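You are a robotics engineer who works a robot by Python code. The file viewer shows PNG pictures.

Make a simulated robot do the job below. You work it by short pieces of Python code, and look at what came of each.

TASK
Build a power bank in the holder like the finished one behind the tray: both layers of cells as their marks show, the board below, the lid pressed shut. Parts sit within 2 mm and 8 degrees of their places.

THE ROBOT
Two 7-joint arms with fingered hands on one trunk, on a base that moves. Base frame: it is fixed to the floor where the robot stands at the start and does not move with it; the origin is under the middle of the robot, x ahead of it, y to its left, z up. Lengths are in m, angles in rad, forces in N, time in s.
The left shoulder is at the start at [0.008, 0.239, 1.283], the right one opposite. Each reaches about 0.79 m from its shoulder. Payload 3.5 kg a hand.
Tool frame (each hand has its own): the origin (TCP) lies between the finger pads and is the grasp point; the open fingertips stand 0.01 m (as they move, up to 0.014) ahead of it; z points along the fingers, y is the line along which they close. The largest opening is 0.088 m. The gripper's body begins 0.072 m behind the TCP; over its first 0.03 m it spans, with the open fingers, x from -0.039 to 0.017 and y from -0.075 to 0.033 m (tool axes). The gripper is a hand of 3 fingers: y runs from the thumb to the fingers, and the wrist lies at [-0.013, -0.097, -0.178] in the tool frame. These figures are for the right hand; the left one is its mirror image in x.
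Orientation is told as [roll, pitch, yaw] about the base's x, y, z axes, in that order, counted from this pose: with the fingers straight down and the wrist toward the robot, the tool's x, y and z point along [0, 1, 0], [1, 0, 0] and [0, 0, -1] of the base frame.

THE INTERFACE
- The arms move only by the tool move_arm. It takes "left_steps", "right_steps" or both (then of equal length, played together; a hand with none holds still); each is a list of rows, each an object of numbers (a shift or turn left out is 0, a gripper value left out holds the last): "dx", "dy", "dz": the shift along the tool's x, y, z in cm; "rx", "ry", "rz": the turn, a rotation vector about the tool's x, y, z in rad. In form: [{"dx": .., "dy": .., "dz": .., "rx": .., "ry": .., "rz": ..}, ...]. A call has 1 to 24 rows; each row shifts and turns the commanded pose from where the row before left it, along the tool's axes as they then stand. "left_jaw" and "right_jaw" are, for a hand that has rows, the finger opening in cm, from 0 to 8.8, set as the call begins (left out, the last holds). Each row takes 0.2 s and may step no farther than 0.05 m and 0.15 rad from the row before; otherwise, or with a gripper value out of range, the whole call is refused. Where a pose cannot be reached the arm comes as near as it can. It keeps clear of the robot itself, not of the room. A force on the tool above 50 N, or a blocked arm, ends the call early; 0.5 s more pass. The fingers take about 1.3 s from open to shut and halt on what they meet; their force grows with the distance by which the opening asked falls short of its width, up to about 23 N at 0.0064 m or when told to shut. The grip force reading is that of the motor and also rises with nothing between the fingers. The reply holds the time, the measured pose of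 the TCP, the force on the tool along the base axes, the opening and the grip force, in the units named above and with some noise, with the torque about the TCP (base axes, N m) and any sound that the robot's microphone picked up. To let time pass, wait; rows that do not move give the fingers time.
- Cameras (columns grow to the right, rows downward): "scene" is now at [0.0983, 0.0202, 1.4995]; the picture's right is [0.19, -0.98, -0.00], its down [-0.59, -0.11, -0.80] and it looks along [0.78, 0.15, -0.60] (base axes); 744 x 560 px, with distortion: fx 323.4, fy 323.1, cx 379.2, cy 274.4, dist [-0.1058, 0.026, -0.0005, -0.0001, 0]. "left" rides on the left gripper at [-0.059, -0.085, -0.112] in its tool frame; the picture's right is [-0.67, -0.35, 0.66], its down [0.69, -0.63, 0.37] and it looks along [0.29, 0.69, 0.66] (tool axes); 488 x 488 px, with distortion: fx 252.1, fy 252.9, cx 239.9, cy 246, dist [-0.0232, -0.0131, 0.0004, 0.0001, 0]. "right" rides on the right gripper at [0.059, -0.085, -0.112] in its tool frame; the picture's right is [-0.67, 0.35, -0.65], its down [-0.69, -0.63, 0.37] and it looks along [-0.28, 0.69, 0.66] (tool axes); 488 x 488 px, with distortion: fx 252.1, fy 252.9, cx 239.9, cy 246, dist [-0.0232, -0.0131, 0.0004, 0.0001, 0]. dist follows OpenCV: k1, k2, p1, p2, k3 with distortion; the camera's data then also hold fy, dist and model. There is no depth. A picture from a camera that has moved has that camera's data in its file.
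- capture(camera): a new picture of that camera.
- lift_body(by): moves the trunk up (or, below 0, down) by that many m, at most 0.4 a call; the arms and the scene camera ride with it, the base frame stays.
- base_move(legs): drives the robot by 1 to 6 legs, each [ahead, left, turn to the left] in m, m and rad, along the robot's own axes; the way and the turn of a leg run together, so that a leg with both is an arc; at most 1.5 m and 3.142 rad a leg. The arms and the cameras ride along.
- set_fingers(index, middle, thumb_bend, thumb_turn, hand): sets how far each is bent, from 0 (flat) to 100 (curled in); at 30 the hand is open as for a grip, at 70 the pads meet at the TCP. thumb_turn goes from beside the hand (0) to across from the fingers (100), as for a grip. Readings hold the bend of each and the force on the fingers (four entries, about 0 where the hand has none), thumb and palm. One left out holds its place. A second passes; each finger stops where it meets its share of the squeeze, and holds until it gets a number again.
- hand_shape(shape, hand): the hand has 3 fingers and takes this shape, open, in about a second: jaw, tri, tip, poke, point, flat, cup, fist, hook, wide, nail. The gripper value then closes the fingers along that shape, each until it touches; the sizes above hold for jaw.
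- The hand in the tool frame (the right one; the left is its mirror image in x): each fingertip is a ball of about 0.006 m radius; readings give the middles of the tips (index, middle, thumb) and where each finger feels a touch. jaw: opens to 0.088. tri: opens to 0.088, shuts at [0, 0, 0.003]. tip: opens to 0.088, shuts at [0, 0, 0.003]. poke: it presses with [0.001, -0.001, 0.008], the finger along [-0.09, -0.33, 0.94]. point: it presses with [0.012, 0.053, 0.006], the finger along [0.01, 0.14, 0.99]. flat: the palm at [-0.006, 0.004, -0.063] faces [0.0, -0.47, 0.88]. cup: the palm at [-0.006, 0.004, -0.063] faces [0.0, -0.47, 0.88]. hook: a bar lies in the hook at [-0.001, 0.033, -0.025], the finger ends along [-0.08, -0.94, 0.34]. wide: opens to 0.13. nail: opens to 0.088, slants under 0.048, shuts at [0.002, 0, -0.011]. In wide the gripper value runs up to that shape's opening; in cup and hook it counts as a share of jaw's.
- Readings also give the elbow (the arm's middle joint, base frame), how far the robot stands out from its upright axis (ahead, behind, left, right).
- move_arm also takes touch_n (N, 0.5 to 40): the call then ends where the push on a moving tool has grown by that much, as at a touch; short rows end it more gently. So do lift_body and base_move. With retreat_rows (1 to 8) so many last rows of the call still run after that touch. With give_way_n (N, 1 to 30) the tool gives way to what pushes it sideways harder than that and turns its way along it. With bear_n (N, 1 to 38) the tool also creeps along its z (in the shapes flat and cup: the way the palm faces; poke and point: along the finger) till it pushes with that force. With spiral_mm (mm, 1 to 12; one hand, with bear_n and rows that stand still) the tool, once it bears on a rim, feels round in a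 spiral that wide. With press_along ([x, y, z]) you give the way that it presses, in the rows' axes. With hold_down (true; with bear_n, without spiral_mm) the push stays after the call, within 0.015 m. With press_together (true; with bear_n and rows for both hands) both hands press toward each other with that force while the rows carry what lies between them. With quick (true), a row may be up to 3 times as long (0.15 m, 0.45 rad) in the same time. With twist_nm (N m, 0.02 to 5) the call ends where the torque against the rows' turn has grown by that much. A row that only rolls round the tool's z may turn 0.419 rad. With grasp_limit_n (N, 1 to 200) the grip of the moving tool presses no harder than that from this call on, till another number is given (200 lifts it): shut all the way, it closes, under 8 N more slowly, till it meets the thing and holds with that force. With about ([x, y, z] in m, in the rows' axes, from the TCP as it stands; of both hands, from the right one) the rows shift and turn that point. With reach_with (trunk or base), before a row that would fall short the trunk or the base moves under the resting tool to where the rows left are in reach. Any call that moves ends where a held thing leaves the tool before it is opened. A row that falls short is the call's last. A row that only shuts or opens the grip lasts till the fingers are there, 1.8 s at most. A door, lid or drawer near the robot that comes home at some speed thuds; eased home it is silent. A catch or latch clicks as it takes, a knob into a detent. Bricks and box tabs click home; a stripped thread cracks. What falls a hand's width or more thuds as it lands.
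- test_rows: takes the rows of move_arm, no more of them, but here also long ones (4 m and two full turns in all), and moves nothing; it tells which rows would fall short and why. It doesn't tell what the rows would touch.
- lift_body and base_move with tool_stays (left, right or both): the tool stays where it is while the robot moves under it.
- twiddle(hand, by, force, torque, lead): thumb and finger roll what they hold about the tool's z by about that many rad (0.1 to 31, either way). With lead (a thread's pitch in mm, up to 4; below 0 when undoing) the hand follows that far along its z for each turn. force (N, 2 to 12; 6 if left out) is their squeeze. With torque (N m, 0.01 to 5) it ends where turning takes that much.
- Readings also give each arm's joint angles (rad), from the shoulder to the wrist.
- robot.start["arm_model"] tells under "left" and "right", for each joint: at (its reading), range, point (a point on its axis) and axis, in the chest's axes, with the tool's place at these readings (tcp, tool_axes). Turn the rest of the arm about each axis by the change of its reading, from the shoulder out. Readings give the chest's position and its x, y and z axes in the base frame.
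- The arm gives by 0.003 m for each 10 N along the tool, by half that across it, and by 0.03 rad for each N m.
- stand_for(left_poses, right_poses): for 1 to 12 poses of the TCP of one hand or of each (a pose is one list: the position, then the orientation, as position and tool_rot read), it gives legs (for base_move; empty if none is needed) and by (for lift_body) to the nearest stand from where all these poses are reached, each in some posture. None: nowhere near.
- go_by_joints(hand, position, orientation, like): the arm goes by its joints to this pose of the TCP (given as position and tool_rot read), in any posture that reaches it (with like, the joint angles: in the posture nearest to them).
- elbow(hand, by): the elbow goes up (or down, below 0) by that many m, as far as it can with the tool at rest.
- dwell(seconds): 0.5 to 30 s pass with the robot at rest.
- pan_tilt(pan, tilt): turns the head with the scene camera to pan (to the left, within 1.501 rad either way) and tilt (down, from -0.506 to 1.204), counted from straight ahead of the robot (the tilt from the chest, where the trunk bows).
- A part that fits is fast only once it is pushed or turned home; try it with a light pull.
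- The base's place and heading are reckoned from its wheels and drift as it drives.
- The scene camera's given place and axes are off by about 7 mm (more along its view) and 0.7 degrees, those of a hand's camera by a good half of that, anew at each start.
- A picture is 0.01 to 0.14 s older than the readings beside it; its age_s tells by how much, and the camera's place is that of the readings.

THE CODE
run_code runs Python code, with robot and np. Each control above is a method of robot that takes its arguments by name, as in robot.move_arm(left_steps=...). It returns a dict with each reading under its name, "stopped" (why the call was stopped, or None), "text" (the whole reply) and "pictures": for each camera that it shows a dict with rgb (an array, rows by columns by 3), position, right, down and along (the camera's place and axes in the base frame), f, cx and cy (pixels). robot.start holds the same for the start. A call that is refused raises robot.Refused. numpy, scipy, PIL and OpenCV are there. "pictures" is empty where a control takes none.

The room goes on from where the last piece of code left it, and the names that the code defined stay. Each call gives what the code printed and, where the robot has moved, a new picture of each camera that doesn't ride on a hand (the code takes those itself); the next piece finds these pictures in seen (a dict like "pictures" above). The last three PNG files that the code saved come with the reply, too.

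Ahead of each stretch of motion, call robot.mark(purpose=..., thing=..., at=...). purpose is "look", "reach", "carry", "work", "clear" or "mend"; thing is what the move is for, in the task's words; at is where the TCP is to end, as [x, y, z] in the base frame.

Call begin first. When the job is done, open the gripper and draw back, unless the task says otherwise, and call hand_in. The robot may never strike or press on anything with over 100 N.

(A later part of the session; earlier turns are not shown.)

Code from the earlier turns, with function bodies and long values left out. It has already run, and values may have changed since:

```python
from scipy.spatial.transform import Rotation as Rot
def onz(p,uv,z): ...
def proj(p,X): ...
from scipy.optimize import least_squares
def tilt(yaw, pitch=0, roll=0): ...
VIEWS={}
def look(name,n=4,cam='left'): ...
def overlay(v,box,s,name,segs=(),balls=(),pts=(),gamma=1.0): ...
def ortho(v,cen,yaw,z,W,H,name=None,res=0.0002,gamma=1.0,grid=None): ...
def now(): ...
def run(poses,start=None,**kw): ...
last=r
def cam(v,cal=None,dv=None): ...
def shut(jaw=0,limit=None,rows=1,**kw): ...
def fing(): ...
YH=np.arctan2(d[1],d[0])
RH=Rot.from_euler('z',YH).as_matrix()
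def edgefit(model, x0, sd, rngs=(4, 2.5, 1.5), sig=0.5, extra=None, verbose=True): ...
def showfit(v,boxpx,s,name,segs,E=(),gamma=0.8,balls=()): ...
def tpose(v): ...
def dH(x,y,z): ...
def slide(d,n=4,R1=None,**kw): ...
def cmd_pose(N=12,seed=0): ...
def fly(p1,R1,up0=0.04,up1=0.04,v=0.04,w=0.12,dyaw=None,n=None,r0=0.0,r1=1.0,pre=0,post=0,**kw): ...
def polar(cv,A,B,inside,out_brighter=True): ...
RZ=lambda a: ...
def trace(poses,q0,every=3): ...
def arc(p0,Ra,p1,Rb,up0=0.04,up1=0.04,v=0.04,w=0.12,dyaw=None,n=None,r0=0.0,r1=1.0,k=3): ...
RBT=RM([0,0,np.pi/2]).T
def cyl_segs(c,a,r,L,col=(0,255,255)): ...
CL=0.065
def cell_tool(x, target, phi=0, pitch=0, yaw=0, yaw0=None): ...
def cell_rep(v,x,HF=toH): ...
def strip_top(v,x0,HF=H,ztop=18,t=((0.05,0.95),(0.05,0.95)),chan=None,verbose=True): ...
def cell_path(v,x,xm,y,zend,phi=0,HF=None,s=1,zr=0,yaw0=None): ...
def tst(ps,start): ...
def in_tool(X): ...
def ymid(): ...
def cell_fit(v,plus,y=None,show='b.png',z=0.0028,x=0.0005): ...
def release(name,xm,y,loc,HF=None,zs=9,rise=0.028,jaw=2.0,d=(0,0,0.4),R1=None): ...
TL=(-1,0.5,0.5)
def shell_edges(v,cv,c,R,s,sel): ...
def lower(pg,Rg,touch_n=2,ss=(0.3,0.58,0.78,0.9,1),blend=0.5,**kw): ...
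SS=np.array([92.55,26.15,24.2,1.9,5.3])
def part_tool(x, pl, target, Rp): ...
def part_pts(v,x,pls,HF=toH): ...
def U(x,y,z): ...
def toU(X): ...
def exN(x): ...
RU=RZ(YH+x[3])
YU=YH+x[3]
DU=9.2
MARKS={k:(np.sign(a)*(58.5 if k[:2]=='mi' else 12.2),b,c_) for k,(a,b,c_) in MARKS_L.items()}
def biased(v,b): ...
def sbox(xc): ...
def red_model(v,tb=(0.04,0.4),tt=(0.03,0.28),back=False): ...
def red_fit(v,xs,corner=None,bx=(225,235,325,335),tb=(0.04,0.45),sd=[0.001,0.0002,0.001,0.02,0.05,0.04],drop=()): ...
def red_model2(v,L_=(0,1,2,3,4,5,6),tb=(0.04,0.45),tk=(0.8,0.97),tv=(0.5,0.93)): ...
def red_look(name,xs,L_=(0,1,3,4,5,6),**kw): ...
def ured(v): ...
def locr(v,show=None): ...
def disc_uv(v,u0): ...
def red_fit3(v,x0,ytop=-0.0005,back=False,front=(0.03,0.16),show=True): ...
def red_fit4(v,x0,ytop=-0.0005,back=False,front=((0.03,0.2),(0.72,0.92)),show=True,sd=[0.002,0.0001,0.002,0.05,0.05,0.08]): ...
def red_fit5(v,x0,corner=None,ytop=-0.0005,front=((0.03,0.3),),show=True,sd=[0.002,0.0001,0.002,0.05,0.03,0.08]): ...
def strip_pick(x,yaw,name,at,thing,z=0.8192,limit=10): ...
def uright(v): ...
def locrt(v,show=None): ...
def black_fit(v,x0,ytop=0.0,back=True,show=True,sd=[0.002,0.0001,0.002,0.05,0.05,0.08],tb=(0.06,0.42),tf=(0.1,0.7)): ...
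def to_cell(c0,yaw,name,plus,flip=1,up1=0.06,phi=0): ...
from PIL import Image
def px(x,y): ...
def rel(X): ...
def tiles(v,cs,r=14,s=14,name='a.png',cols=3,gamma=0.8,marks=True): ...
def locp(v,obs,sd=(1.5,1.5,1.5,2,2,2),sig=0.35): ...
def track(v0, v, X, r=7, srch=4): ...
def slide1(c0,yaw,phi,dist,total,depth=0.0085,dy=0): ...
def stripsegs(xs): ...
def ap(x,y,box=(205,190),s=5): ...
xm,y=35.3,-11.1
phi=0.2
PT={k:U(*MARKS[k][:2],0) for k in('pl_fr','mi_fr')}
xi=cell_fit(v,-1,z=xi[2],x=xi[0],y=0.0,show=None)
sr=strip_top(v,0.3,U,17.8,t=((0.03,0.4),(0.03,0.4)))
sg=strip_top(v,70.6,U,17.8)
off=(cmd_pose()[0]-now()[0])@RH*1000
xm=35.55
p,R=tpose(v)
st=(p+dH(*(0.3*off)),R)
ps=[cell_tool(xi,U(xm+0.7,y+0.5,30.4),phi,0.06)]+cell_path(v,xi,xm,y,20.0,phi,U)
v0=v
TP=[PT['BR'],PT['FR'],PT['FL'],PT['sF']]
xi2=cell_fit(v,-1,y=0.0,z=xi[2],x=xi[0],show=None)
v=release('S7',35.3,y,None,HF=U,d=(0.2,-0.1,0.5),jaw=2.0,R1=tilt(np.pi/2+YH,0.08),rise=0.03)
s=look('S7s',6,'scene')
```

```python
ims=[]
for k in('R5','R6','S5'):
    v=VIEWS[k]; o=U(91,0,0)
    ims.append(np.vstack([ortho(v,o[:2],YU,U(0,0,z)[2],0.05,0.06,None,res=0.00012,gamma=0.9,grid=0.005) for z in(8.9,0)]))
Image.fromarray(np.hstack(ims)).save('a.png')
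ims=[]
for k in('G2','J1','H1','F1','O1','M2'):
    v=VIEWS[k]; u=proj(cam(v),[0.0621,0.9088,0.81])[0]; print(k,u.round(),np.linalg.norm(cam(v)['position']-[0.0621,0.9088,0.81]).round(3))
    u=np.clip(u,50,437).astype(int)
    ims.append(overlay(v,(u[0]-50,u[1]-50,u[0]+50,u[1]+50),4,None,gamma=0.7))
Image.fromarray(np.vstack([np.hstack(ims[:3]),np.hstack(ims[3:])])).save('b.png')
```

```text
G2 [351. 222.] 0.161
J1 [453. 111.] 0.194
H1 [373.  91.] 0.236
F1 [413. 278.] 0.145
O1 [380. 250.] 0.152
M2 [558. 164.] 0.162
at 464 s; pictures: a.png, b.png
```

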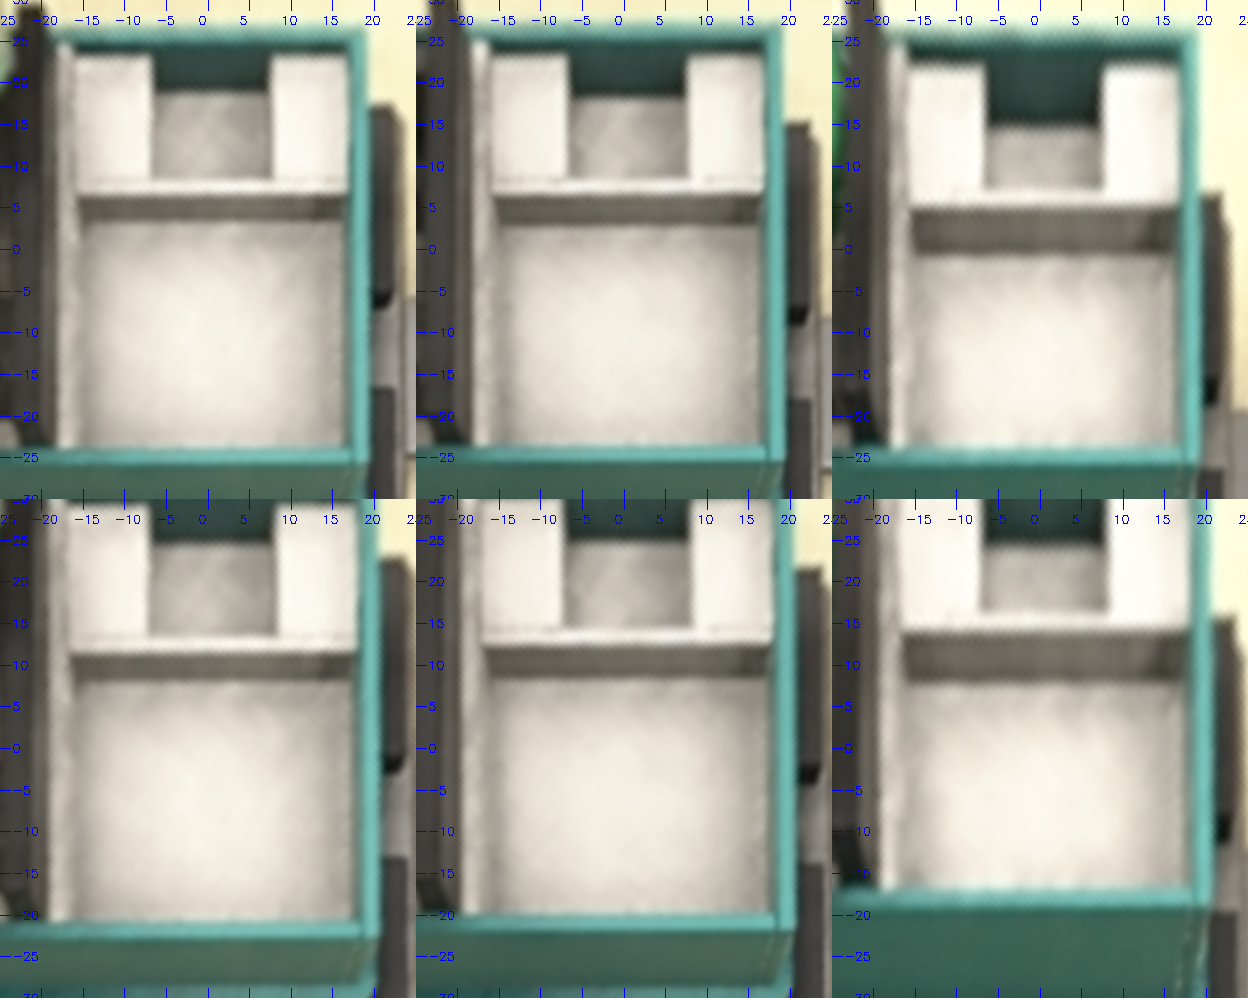

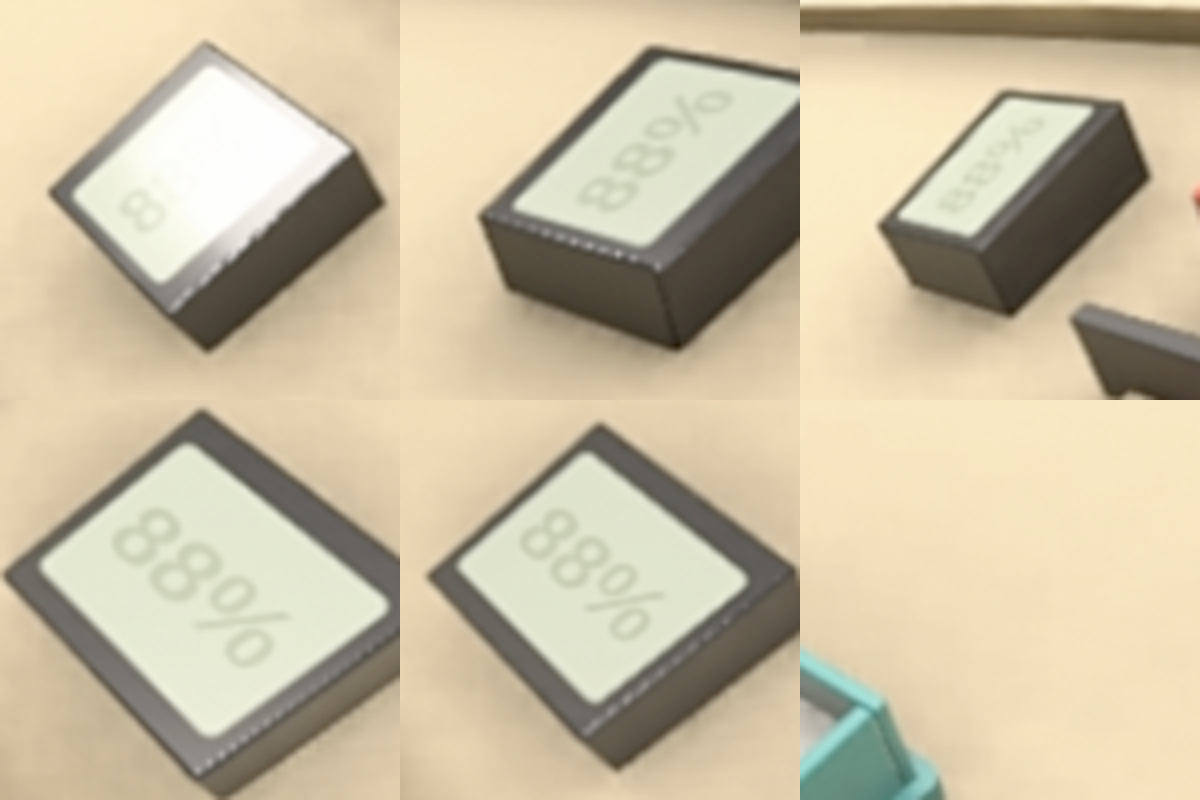

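```python
def T(k,x,y):
    u=np.clip(proj(cam(VIEWS[k]),[0.0621,0.9088,0.81])[0],50,437).astype(int); return np.array([u[0]-50+(x+0.5)/4-0.5,u[1]-50+(y+0.5)/4-0.5])
OB={'G2':[(207,41),(50,192),(174,313),(355,149),(209,352),(385,202)],'O1':[(200,23),(27,176),(183,335),(397,170),(218,370)],
 'J1':[(80,217),(252,46),(260,268),(107,288),(278,350)],'H1':[(78,226),(203,91),(322,102),(182,251),(112,284),(211,316),(350,177)]}
SG=np.array([(a,b,h) for a in(-1,1) for b in(-1,1) for h in(0,1)])
def boxpts(x): return np.array([x[0],x[1],x[2]])+(SG*[x[4]/2,x[5]/2,x[6]])@RZ(x[3]).T
x0=np.array([0.0621,0.9088,0.801,-0.035,0.030,0.030,0.018])
idx={k:[int(np.argmin(np.linalg.norm(proj(cam(VIEWS[k]),boxpts(x0))-T(k,*q),axis=1))) for q in o] for k,o in OB.items()}; print(idx)
UV={k:np.array([T(k,*q) for q in o]) for k,o in OB.items()}
def f(y):
    r=[]
    for i,k in enumerate(OB):
        d=y[7+3*i:10+3*i]; r+=[((proj(cam(VIEWS[k]),boxpts(y[:7])[idx[k]]+d*1e-3)-UV[k])/0.3).ravel(),d/1.0]
    return np.concatenate(r)
s=least_squares(f,np.r_[x0,np.zeros(12)],x_scale=np.r_[[1e-3]*3,0.02,[1e-3]*3,np.ones(12)],loss='soft_l1'); print(s.x[:7].round(4),s.x[7:].round(1),np.sqrt(np.mean(s.fun**2)))
cov=np.linalg.inv(s.jac.T@s.jac); print(np.sqrt(np.diag(cov))[:7].round(4))
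ims=[]
for k in('LA','M1','M2'):
    v=VIEWS[k]; u=proj(cam(v),[0.0247,1.0656,0.81])[0]; print(k,u.round(),np.linalg.norm(cam(v)['position']-[0.0247,1.0656,0.81]).round(3))
    u=np.clip(u,25,462).astype(int); ims.append(overlay(v,(u[0]-25,u[1]-25,u[0]+25,u[1]+25),8,None,gamma=0.7))
ims2=[]
for k in('LA','M1','M2'):
    v=VIEWS[k]; u=proj(cam(v),[0.13,1.15,0.83])[0]; u=np.clip(u,40,447).astype(int); ims2.append(overlay(v,(u[0]-40,u[1]-40,u[0]+40,u[1]+40),5,None,gamma=0.7))
Image.fromarray(np.vstack([np.hstack(ims),np.hstack(ims2)])).save('a.png')
```

```text
{'G2': [7, 3, 1, 5, 0, 4], 'O1': [3, 1, 5, 7, 4], 'J1': [3, 7, 1, 2, 0], 'H1': [3, 7, 5, 1, 2, 0, 4]}
[ 0.063   0.9096  0.8019 -0.0319  0.0311  0.0295  0.0157] [ 0.5  0.5 -1.1 -0.6  0.2  1.4  0.1 -0.2  0.6  0.  -0.4 -0.7] 1.0352203060180007
[0.0006 0.0008 0.0012 0.0023 0.0002 0.0002 0.0002]
LA [396. 358.] 0.231
M1 [331. 121.] 0.236
M2 [319. 104.] 0.224
at 464 s; pictures: a.png
```

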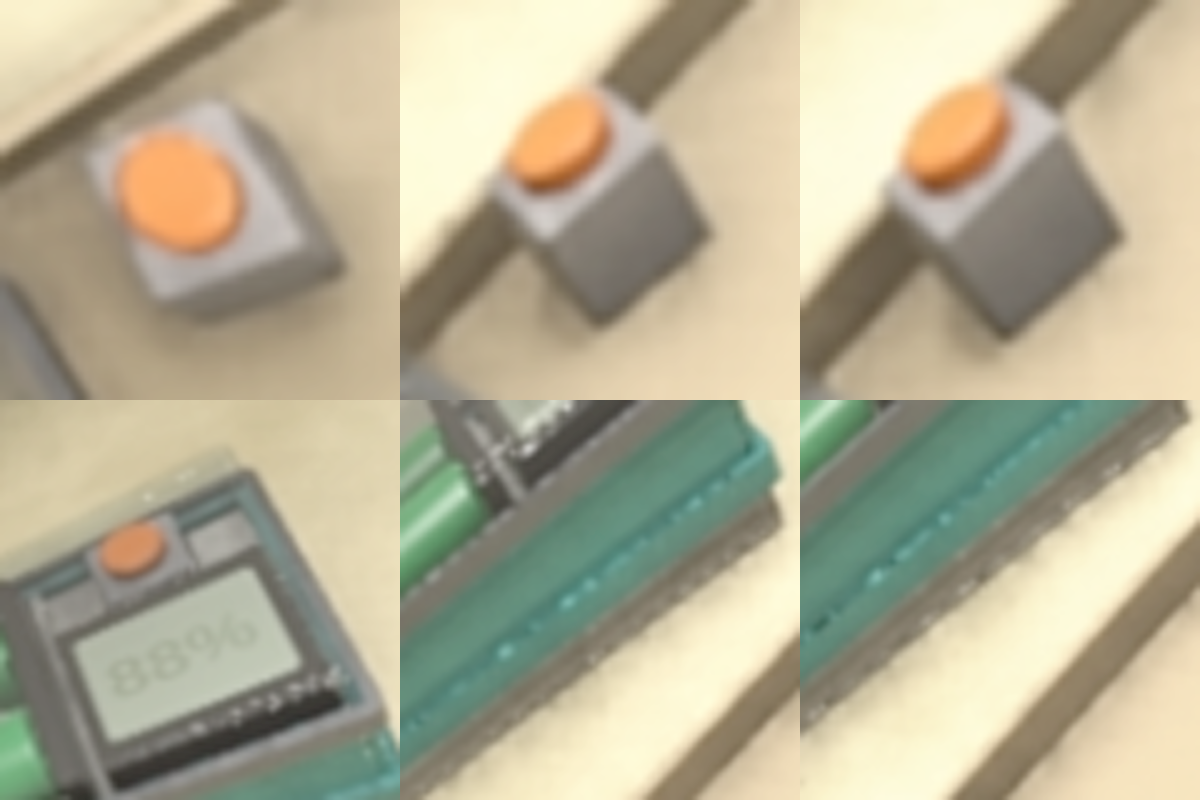

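```python
s=VIEWS['S7s']; cs=cam(s)
def sp(x,y,box=(330,170),k=12): return np.array([box[0]+(x+0.5)/k-0.5,box[1]+(y+0.5)/k-0.5])
print('display top',onz(cs,sp(484,673),0.8177),'button top',onz(cs,sp(355,192),0.8188))
print([k for k,v in VIEWS.items() if 'tp' not in v])
for k in('Q7','Q8','R3','R4','R0','S0','S2','S3'):
    v=VIEWS[k]; print(k,proj(cam(v),[[0.0845,0.9086,0.81],[0.046,1.0646,0.81]]).round().tolist())
print(RBT)
```

```text
display top [0.0829 0.9104 0.8177] button top [0.0445 1.0641 0.8188]
['S8', 'Q3s', 'Q12s', 'Q13s', 'S7s']
Q7 [[531.0, 51.0], [298.0, 71.0]]
Q8 [[539.0, 58.0], [306.0, 70.0]]
R3 [[441.0, 50.0], [288.0, 84.0]]
R4 [[442.0, 43.0], [282.0, 71.0]]
R0 [[487.0, 3.0], [311.0, 31.0]]
S0 [[101.0, 455.0], [199.0, 539.0]]
S2 [[112.0, 444.0], [226.0, 484.0]]
S3 [[119.0, 443.0], [226.0, 494.0]]
[[-1.  0.  0.]
 [ 0.  1.  0.]
 [ 0.  0. -1.]]
at 464 s; pictures: none, as the robot has not moved
```

```python
DS=(31.1,29.6,15.8)
def box_edges(v,cv,c,R,dims,sel,out=True):
    # c: middle of the top; sel: (name,t0,t1); silhouette edges only, dark box on a bright ground
    L,W,Hh=dims[0]/2,dims[1]/2,dims[2]; P=lambda a,b,z:c+R@np.array([a*L,b*W,-z*Hh])*1e-3; ce=P(0,0,0.5)
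    D=dict(back=(P(-1,1,0),P(1,1,0)),front=(P(-1,-1,0),P(1,-1,0)),left=(P(-1,-1,0),P(-1,1,0)),right=(P(1,-1,0),P(1,1,0)),
           fb=(P(-1,-1,1),P(1,-1,1)),rb=(P(1,-1,1),P(1,1,1)),lb=(P(-1,-1,1),P(-1,1,1)),bb=(P(-1,1,1),P(1,1,1)),
           vfl=(P(-1,-1,0),P(-1,-1,1)),vfr=(P(1,-1,0),P(1,-1,1)),vbr=(P(1,1,0),P(1,1,1)),vbl=(P(-1,1,0),P(-1,1,1)))
    return [(v,cv,*D[e[0]],e[1],e[2],polar(cv,*D[e[0]],ce,True) if len(e)<4 else e[3]) for e in sel]
def box_segs(c,R,dims,col=(0,255,255)):
    L,W,Hh=dims[0]/2,dims[1]/2,dims[2]; P=lambda a,b,z:c+R@np.array([a*L,b*W,-z*Hh])*1e-3; q=[(-1,-1),(1,-1),(1,1),(-1,1)]
    return [(P(*q[i],z),P(*q[(i+1)%4],z),col) for i in range(4) for z in(0,1)]+[(P(*a,0),P(*a,1),col) for a in q]
d0=np.array([0.084,0.909,0.8172]); Rg=tilt(np.pi/2-0.032,0)
pg=d0-Rg@[0.001,0,-0.0015]; p1=pg+[0,0,0.021]
p,R,_=cmd_pose(); ps=arc(p,R,p1,Rg,0.02,0.05); t=tst(ps,(p,R)); print(len(ps),t); trace(ps,np.array(last['left_joint angles']),every=4)
assert 'every row' in t[2]
robot.mark(purpose='reach',thing='display',at=pg.round(4).tolist())
run(ps,(p,R),left_jaw=4.4); fing()
v=look('T0',5)
overlay(v,(195,190,355,350),6,'a.png',segs=box_segs(d0,RZ(-0.032),DS))
```

```text
15 (np.float64(0.008), np.float64(3.71), 'every row is in reach')
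0 [ 0.54 -0.07 -0.51  1.85  0.47 -2.6   2.09] 0.0 0.0 elb [0.14 0.51 0.91] wr [0.39 0.52 1.06]
4 [ 0.42  0.17 -0.32  2.08  0.63 -2.55  1.92] 0.0 0.0 elb [0.07 0.55 0.9 ] wr [0.3  0.61 1.07]
8 [ 0.27  0.53 -0.05  2.1   0.82 -2.22  1.69] 0.0 0.0 elb [-0.04  0.6   0.92] wr [0.19 0.71 1.06]
12 [ 0.13  0.76  0.14  1.86  0.86 -1.74  1.34] 0.0 0.0 elb [-0.12  0.61  0.96] wr [0.08 0.8  1.03]
14 [ 0.11  0.78  0.15  1.78  0.83 -1.63  1.28] 0.0 0.0 elb [-0.13  0.61  0.96] wr [0.07 0.81 1.01]
t 467.8 stop: None p [0.0819 0.91   0.8343] rpy [-0.0045 -0.003   1.5351] F [-0.3, -0.8, -0.6] M [0.04, -0.02, -0.02] w 0.0424 g 0.2 elb [-0.1391, 0.6151, 0.9734]
tips [[-0.0053, 0.0264, 0.004], [0.009, 0.0275, 0.003], [0.0001, -0.0289, 0.002]] ff [0.0, 0.0, 0.0, 0.1, 0.1, 0.0] q [0.098, 0.833, 0.105, 1.798, 0.845, -1.6, 1.326]
at 468 s; pictures: scene, a.png
```

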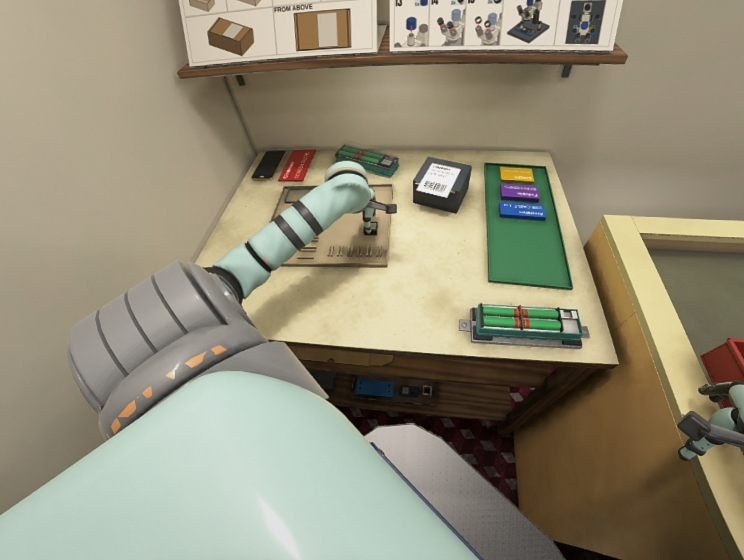

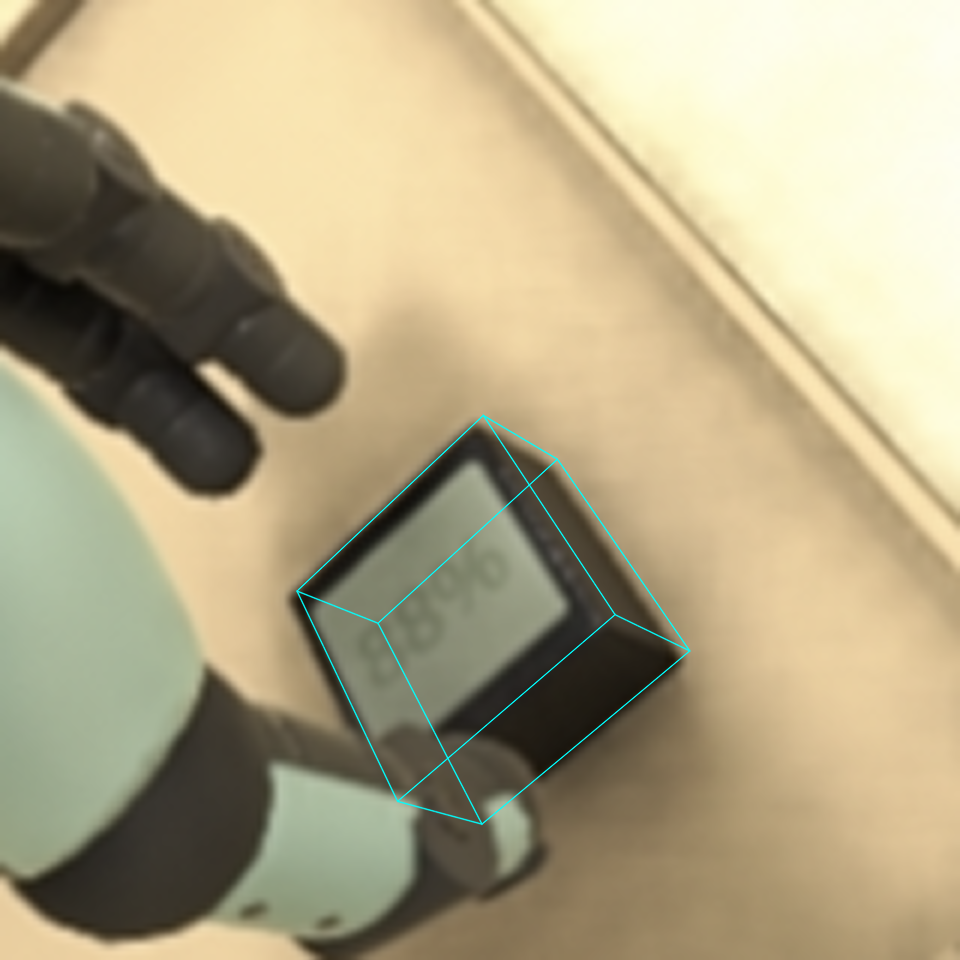

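```python
cv=cam(v)
SELD=[('back',0.1,0.9),('left',0.35,0.92),('rb',0.1,0.9),('fb',0.45,0.92),('vbr',0.2,0.8)]
m=lambda x:box_edges(v,cv,x[:3],RZ(x[3]),np.array(DS)+[x[4],x[5],x[6]],SELD)
xd,E=edgefit(m,[*d0,-0.032,0,0,0],[0.003,0.003,0.0004,0.1,0.15,0.15,0.15],rngs=(4,2,1.2))
def scr_edges(v,cv,c,R,s,sel):
    P=lambda a,b:c+R@np.array([s[0]+a*s[2],s[1]+b*s[3],0])*1e-3; ce=P(0,0)
    D=dict(back=(P(-1,1),P(1,1)),front=(P(-1,-1),P(1,-1)),left=(P(-1,-1),P(-1,1)),right=(P(1,-1),P(1,1)))
    return [(v,cv,*D[k],t0,t1,polar(cv,*D[k],ce,False)) for k,t0,t1 in sel]
m2=lambda s:scr_edges(v,cv,xd[:3],RZ(xd[3]),s,[('back',0.1,0.9),('left',0.35,0.9),('right',0.1,0.9),('front',0.4,0.9)])
SCR,E2=edgefit(m2,[0,0,13.5,11],[2,2,2,2],rngs=(3,2,1.2))
showfit(v,np.array((225,240,335,350)),8,'a.png',box_segs(xd[:3],RZ(xd[3]),np.array(DS)+xd[4:])+[(e[2],e[3],(255,0,255)) for e in m2(SCR)],E+E2)
print(in_tool(xd[:3]))
```

```text
fit [ 0.0832  0.9079  0.8187 -0.0352  0.099   0.1539  0.1115] sd [0.0003 0.0005 0.0007 0.0066 0.162  0.1913 0.1997] rms 0.1 [22, 14, 21, 14, 5]
fit [-0.2147  0.3879 13.4785 11.137 ] sd [0.0733 0.0677 0.0733 0.0677] rms 0.04 [20, 10, 16, 13]
[-1.27 -2.15 15.68]
at 468 s; pictures: a.png
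```

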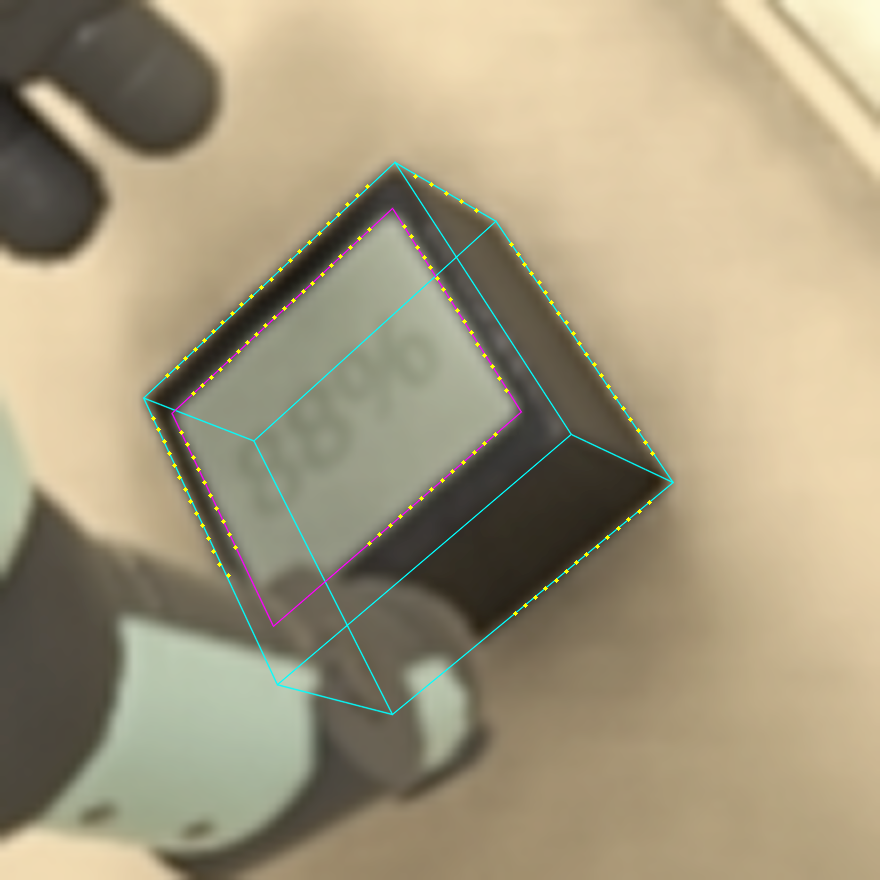

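```python
Rg=tilt(np.pi/2+xd[3],0); pg=xd[:3]-Rg@[0.001,-0.0004,-0.0017]
lower(pg,Rg,ss=(0.35,0.68,0.9,1),left_jaw=4.0); print(in_tool(xd[:3]))
shut(0,limit=6,rows=2); fing()
robot.mark(purpose='carry',thing='display',at=U(91.3,-7.9,19).round(4).tolist())
slide([0,0,0.012],n=2); fing()
DSm=np.array(DS)+xd[4:]
def disp_in(v,x0,sel,ssel,sd=(0.002,0.0002,0.002,0.04,0.04,0.04),show='b.png',rngs=(3,2,1.2)):
    p,R=tpose(v); cv=cam(v); pose=lambda x:(p+R@x[:3],R@Rot.from_rotvec(x[3:6]).as_matrix()@RBT)
    m=lambda x:box_edges(v,cv,*pose(x),DSm,sel)+scr_edges(v,cv,*pose(x),SCR,ssel)
    x,E=edgefit(m,x0,sd,rngs=rngs,verbose=False); print('display in tool',(x[:3]*1000).round(2),x[3:].round(3),[len(e) for e in E])
    if show: showfit(v,np.array((215,220,325,330)),8,show,box_segs(*pose(x),DSm)+[(e[2],e[3],(255,0,255)) for e in m(x)[len(sel):]],E,gamma=0.6)
    return x
v=look('T1',5)
xi=disp_in(v,[0.001,ymid(),-0.0015,0,0,0],[('rb',0.1,0.9),('fb',0.6,0.92),('vbr',0.2,0.8)],[('back',0.1,0.9),('right',0.1,0.9),('front',0.55,0.9),('left',0.6,0.9)])
```

```text
t 469.1 stop: None p [0.084  0.9093 0.816 ] rpy [0.0041 0.0002 1.5349] F [-0.3, -0.3, -0.3] M [-0.01, 0.03, 0.01] w 0.0401 g 0.0 elb [-0.1317, 0.6105, 0.9693]
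tips [[-0.0057, 0.0263, 0.0027], [0.0099, 0.0262, 0.0033], [-0.0002, -0.0274, 0.0025]] ff [0.1, 0.0, 0.0, 0.0, 0.0, 0.1] q [0.096, 0.812, 0.075, 1.766, 0.796, -1.555, 1.314]
[ 0.72 -1.45 -2.69]
t 470.4 stop: None p [0.084  0.9094 0.8163] rpy [ 0.0038 -0.      1.5351] F [-0.3, -0.2, 0.4] M [0.03, 0.03, 0.03] w 0.0262 g 6.3 elb [-0.135, 0.6092, 0.9679]
   > left_mean force: [-0.13, 0.06, 0.0]
   > left_touch: [[-0.0051, 0.0147, 0.0029], [0.0088, 0.0148, 0.0033], [-0.0006, -0.0165, 0.0032]]
tips [[-0.005, 0.0183, 0.0038], [0.0082, 0.0194, 0.0029], [0.0002, -0.0211, 0.0033]] ff [3.1, 1.9, 0.1, 0.0, 4.7, 0.0] q [0.096, 0.812, 0.077, 1.766, 0.798, -1.557, 1.314]
t 471.3 stop: None p [0.0846 0.909  0.8293] rpy [ 0.0025 -0.0015  1.5347] F [-0.2, 0.3, -0.6] M [0.0, 0.0, -0.02] w 0.0252 g 5.7 elb [-0.1343, 0.6122, 0.9719]
   > left_touch: [[-0.0055, 0.0141, 0.0028], [0.0091, 0.0139, 0.0021], [-0.0003, -0.0166, 0.0028]]
tips [[-0.0044, 0.0178, 0.0031], [0.0087, 0.0178, 0.0024], [0.0002, -0.0211, 0.0033]] ff [3.4, 2.2, 0.0, 0.0, 5.6, 0.1] q [0.099, 0.822, 0.094, 1.792, 0.829, -1.599, 1.326]
display in tool [-0.02 -2.8  -1.19] [-0.016  0.005 -0.006] [21, 10, 6, 21, 16, 10, 5]
at 471 s; pictures: scene, b.png
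```

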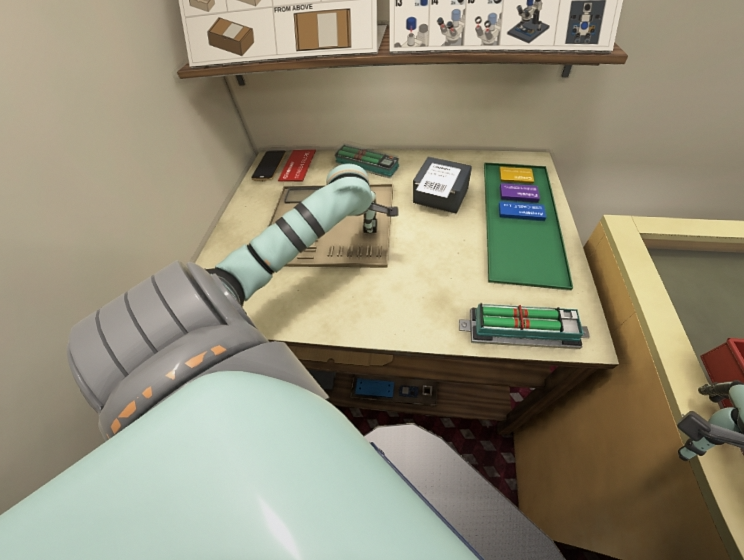

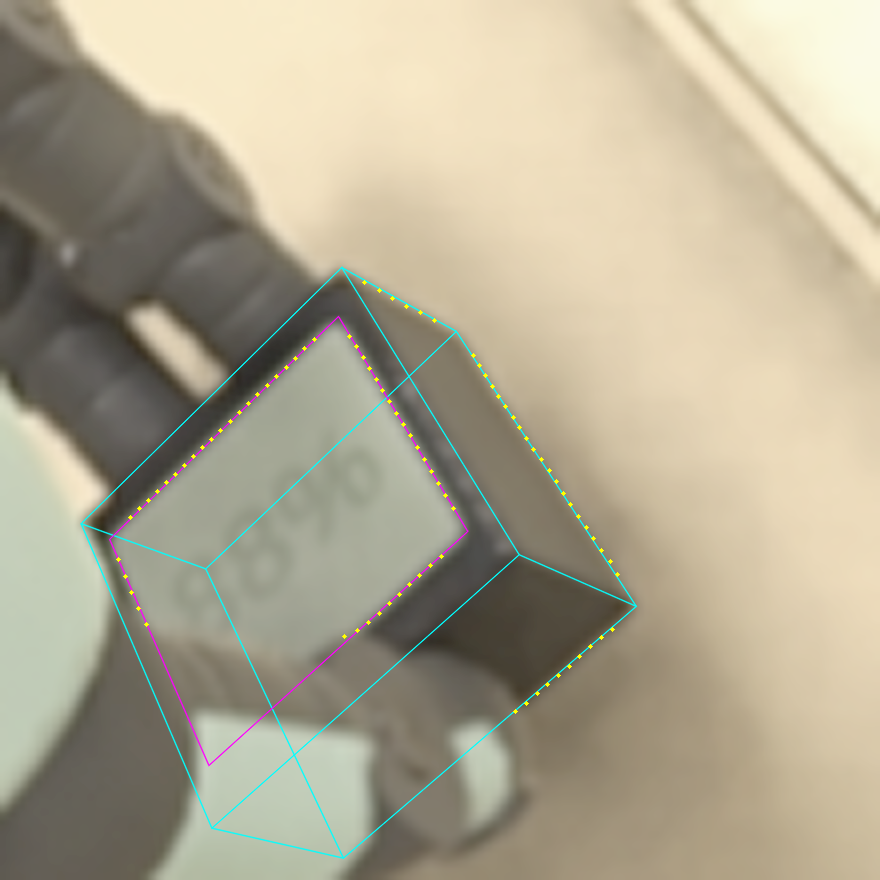

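```python
xi[:3]+=np.array([0.059,0.083,0.112])/0.083*0.0008
RUc=lambda roll=0,pitch=0,yaw=0:RZ(YU+yaw)@Rot.from_rotvec([0,-pitch,0]).as_matrix()@Rot.from_rotvec([roll,0,0]).as_matrix()
pt,Rt=part_tool(xi,(0,0,-DSm[2]),U(92.8,-7.9,13.5),RUc())
p,R,_=cmd_pose(); ps=arc(p,R,pt+[0,0,0.008],Rt,0.05,0.04,0.036); t=tst(ps,(p,R)); print(len(ps),t); trace(ps,np.array(last['left_joint angles']),every=4)
print(toU(np.array([q[0] for q in ps[-5:]])).round(0) if False else [toU(q[0]).round(0).tolist() for q in ps[-5:]])
assert 'every row' in t[2]
fly(pt,Rt,up0=0.05,up1=0.04,v=0.036,post=0.008); fing()
v=look('T2',5)
overlay(v,(175,190,395,410),5,'a.png',segs=stripsegs((0.3,70.6))+box_segs(U(17.4,0,DU),RU,(185.1,52.3,0.01)),gamma=0.6)
```

```text
17 (np.float64(0.004), np.float64(3.49), 'every row is in reach')
0 [ 0.11  0.82  0.1   1.8   0.85 -1.62  1.33] 0.0 0.0 elb [-0.13  0.61  0.97] wr [0.07 0.81 1.02]
4 [ 0.25  0.67 -0.02  2.    0.88 -2.04  1.62] 0.0 0.0 elb [-0.07  0.62  0.94] wr [0.16 0.75 1.05]
8 [ 0.44  0.33 -0.2   2.02  0.79 -2.44  1.86] 0.0 0.0 elb [0.04 0.59 0.91] wr [0.27 0.67 1.06]
12 [ 0.6   0.03 -0.39  1.81  0.63 -2.55  2.04] 0.0 0.0 elb [0.14 0.54 0.92] wr [0.38 0.58 1.07]
16 [ 0.72 -0.08 -0.51  1.55  0.56 -2.45  2.15] 0.0 0.0 elb [0.18 0.53 0.94] wr [0.45 0.54 1.05]
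[[23.0, 37.0, 55.0], [53.0, 19.0, 53.0], [75.0, 5.0, 49.0], [89.0, -3.0, 44.0], [93.0, -6.0, 37.0]]
t 476.2 stop: None p [0.465  0.6304 0.8582] rpy [-0.0078  0.0147  1.482 ] F [-0.6, 0.5, 0.4] M [-0.03, -0.04, -0.01] w 0.0251 g 6.2 elb [0.1706, 0.5511, 0.944]
   > left_touch: [[-0.0049, 0.0144, 0.003], [0.0096, 0.014, 0.0043], [0.0001, -0.0153, 0.0032]]
tips [[-0.0049, 0.0179, 0.0038], [0.01, 0.0186, 0.004], [0.0002, -0.0211, 0.0033]] ff [3.5, 2.3, 0.1, 0.0, 5.9, 0.0] q [0.754, 0.005, -0.613, 1.55, 0.712, -2.477, 2.293]
at 476 s; pictures: scene, a.png
```

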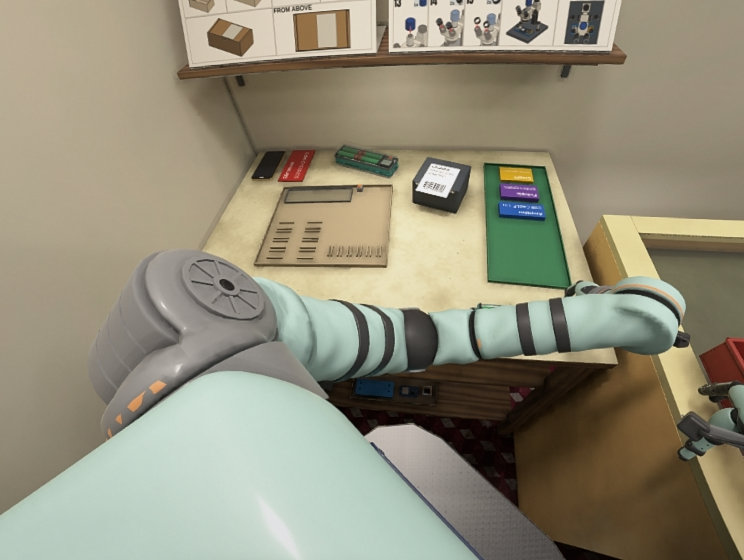

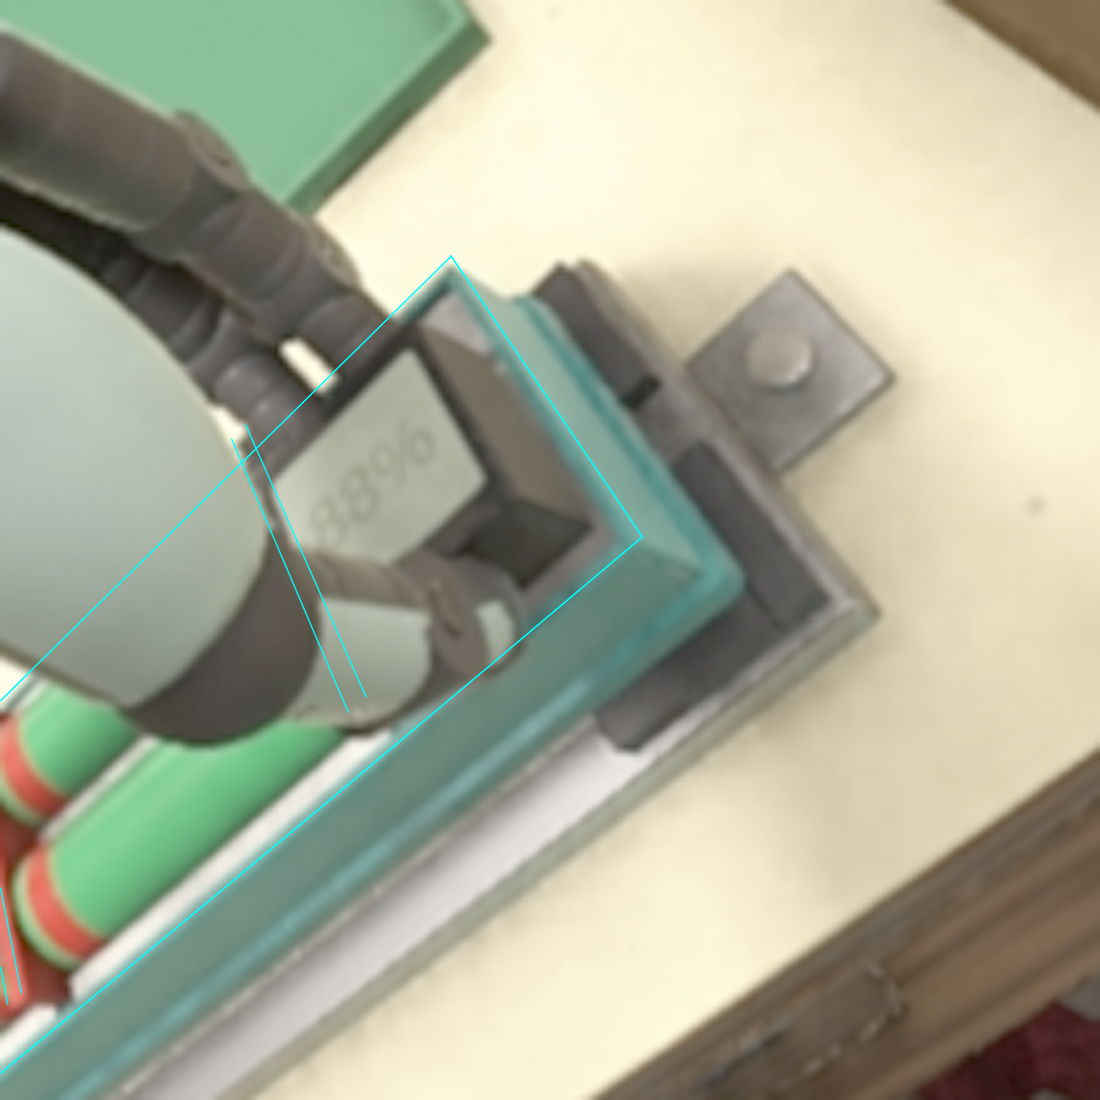

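```python
def locs(v,sel,sd=(1.2,1.2,1.2,2,2,2),rngs=(3,2,1.2),show=None,bx=(175,220,345,420),s=5,pts=(),x0=None):
    cS=U(17.4,0,DU); m=lambda x:shell_edges(v,cam(v,dv=x),cS,RU,SS,sel)
    ex=(lambda x:np.concatenate([(proj(cam(v,dv=x),X)[0]-u)/0.15 for X,u in pts])) if len(pts) else None
    x,E=edgefit(m,np.zeros(6),np.array(sd)*1e-3,rngs=rngs,extra=ex,verbose=False,sig=1.2); v['dv']=x
    print('dv',(x[:3]@RH*1000).round(2),(x[3:]*1000).round(1),[len(e) for e in E])
    if show: showfit(v,np.array(bx),s,show,[(e[2],e[3]) for e in m(x)],E,gamma=0.6)
v=VIEWS['T2']
SELS=[('front',0.42,0.78),('front',0.92,0.99),('back',0.35,0.5),('back',0.955,0.995),('fb',0.45,0.8),('rst',0.1,0.9),('vbr',0.1,0.8)]
locs(v,SELS,show='a.png')
xi=disp_in(v,xi,[('rb',0.1,0.9),('fb',0.65,0.92),('vbr',0.2,0.8)],[('back',0.1,0.9),('right',0.1,0.9),('front',0.55,0.9),('left',0.6,0.9)],sd=(0.002,0.00005,0.002,0.04,0.04,0.04))
def dcorn(v,x): print('bottom corners FL,FR,BR,BL\n',part_pts(v,x,[(a*DSm[0]/2,b*DSm[1]/2,-DSm[2]) for a,b in((-1,-1),(1,-1),(1,1),(-1,1))],toU).round(2))
dcorn(v,xi); print((cmd_pose()[0]-now()[0])@RH*1000, ymid())
```

```text
dv [-0.39 -1.03  0.81] [ 8.4 -1.9  2.8] [55, 3, 7, 6, 53, 37, 2]
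display in tool [ 0.44 -2.02 -0.61] [ 0.003 -0.014  0.01 ] [4, 8, 6, 20, 16, 10, 5]
bottom corners FL,FR,BR,BL
 [[ 74.74 -23.16  11.48]
 [105.93 -23.57  12.2 ]
 [106.33   6.18  11.93]
 [ 75.15   6.59  11.21]]
[ 2.3189 -1.3226  2.4447] -0.0005499999999999993
at 476 s; pictures: scene, a.png, b.png
```

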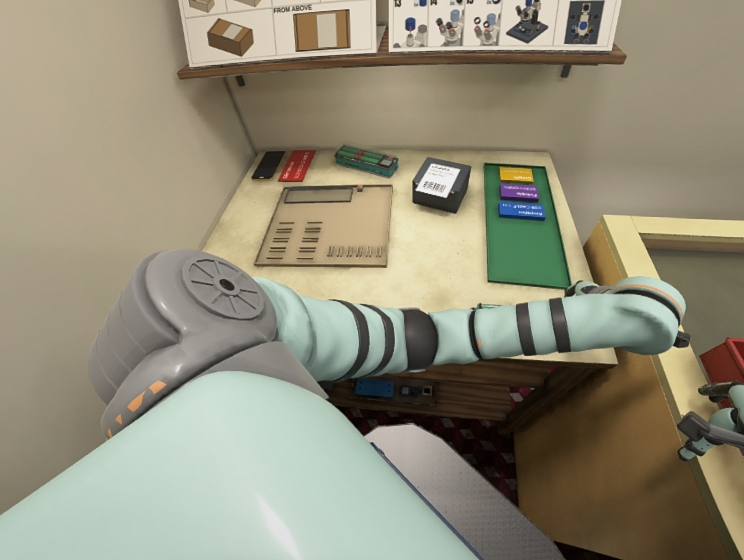

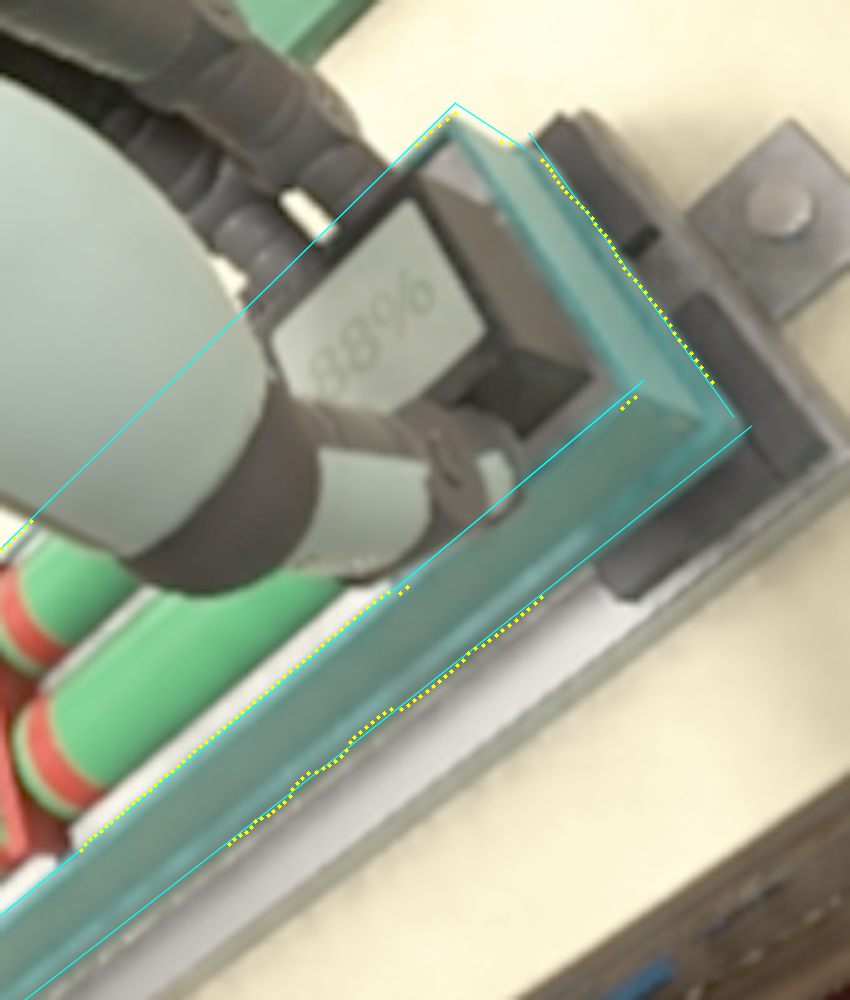

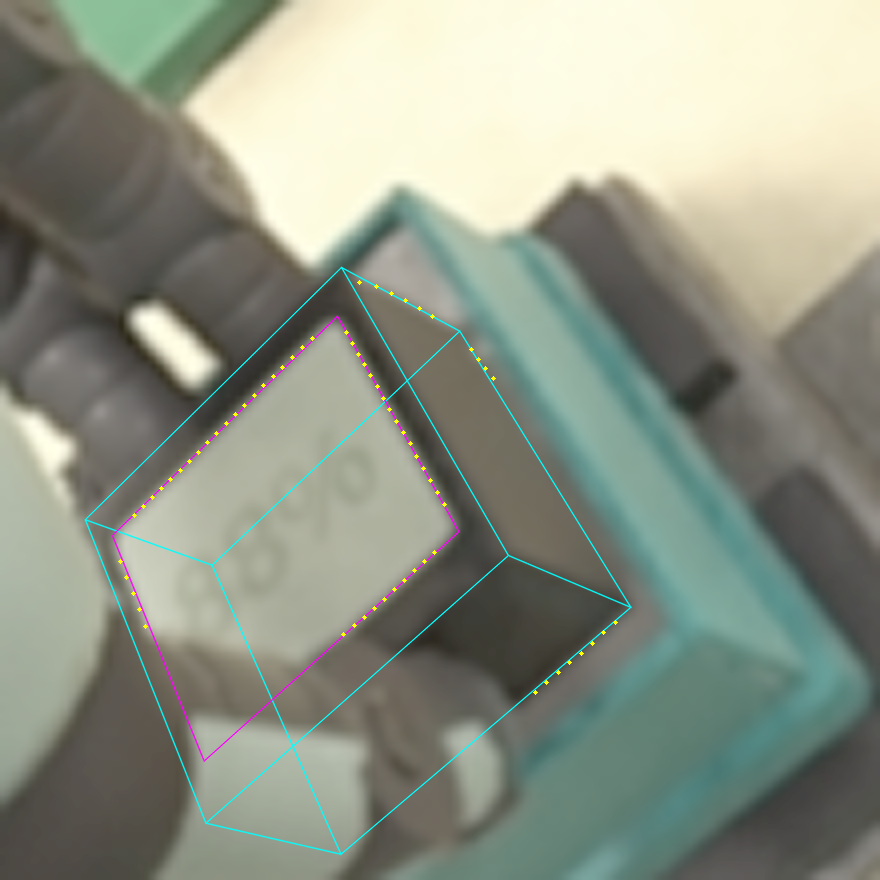

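```python
print(TL)
def rim_edges(v,cv,sel):
    xi_,yi=107.85,24.05; xo,yo=109.95,26.15; out=[]
    D=dict(ri=(U(xi_,-yi,DU),U(xi_,yi,DU),U(115,0,DU)),fi=(U(-73,-yi,DU),U(xi_,-yi,DU),U(50,-30,DU)),
           bo=(U(-75.15,yo,DU),U(xo,yo,DU),U(50,20,DU)),vbr=(U(xo,yo,DU),U(xo,yo,DU-18.9),U(105,20,0)),ro=(U(xo,-yo,DU),U(xo,yo,DU),U(100,0,DU)))
    for k,t0,t1 in sel:
        A,B,m=D[k]; out.append((v,cv,A,B,t0,t1,polar(cv,A,B,m,False),TL))
    return out
def locrim(v,sel,sd=(1.2,1.2,1.2,1.5,1.5,1.5),rngs=(3,2,1.2),show=None,bx=(175,220,345,420),s=5):
    m=lambda x:rim_edges(v,cam(v,dv=x),sel)
    x,E=edgefit(m,np.zeros(6),np.array(sd)*1e-3,rngs=rngs,verbose=False,sig=1.2); v['dv']=x
    print('dv',(x[:3]@RH*1000).round(2),(x[3:]*1000).round(1),[len(e) for e in E])
    if show: showfit(v,np.array(bx),s,show,[(e[2],e[3]) for e in m(x)],E,gamma=0.6)
SELR=[('ri',0.05,0.95),('fi',0.45,0.75),('fi',0.93,0.99),('bo',0.3,0.5),('bo',0.955,0.995),('vbr',0.1,0.8)]
locrim(v,SELR,show='a.png'); dcorn(v,xi)
```

```text
(-1, 0.5, 0.5)
dv [0.38 0.77 0.06] [-0.1 -0.1 -0.3] [37, 45, 11, 12, 6, 7]
bottom corners FL,FR,BR,BL
 [[ 75.44 -21.44  10.89]
 [106.63 -21.95  11.59]
 [107.12   7.8   11.06]
 [ 75.93   8.31  10.36]]
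at 476 s; pictures: a.png
```

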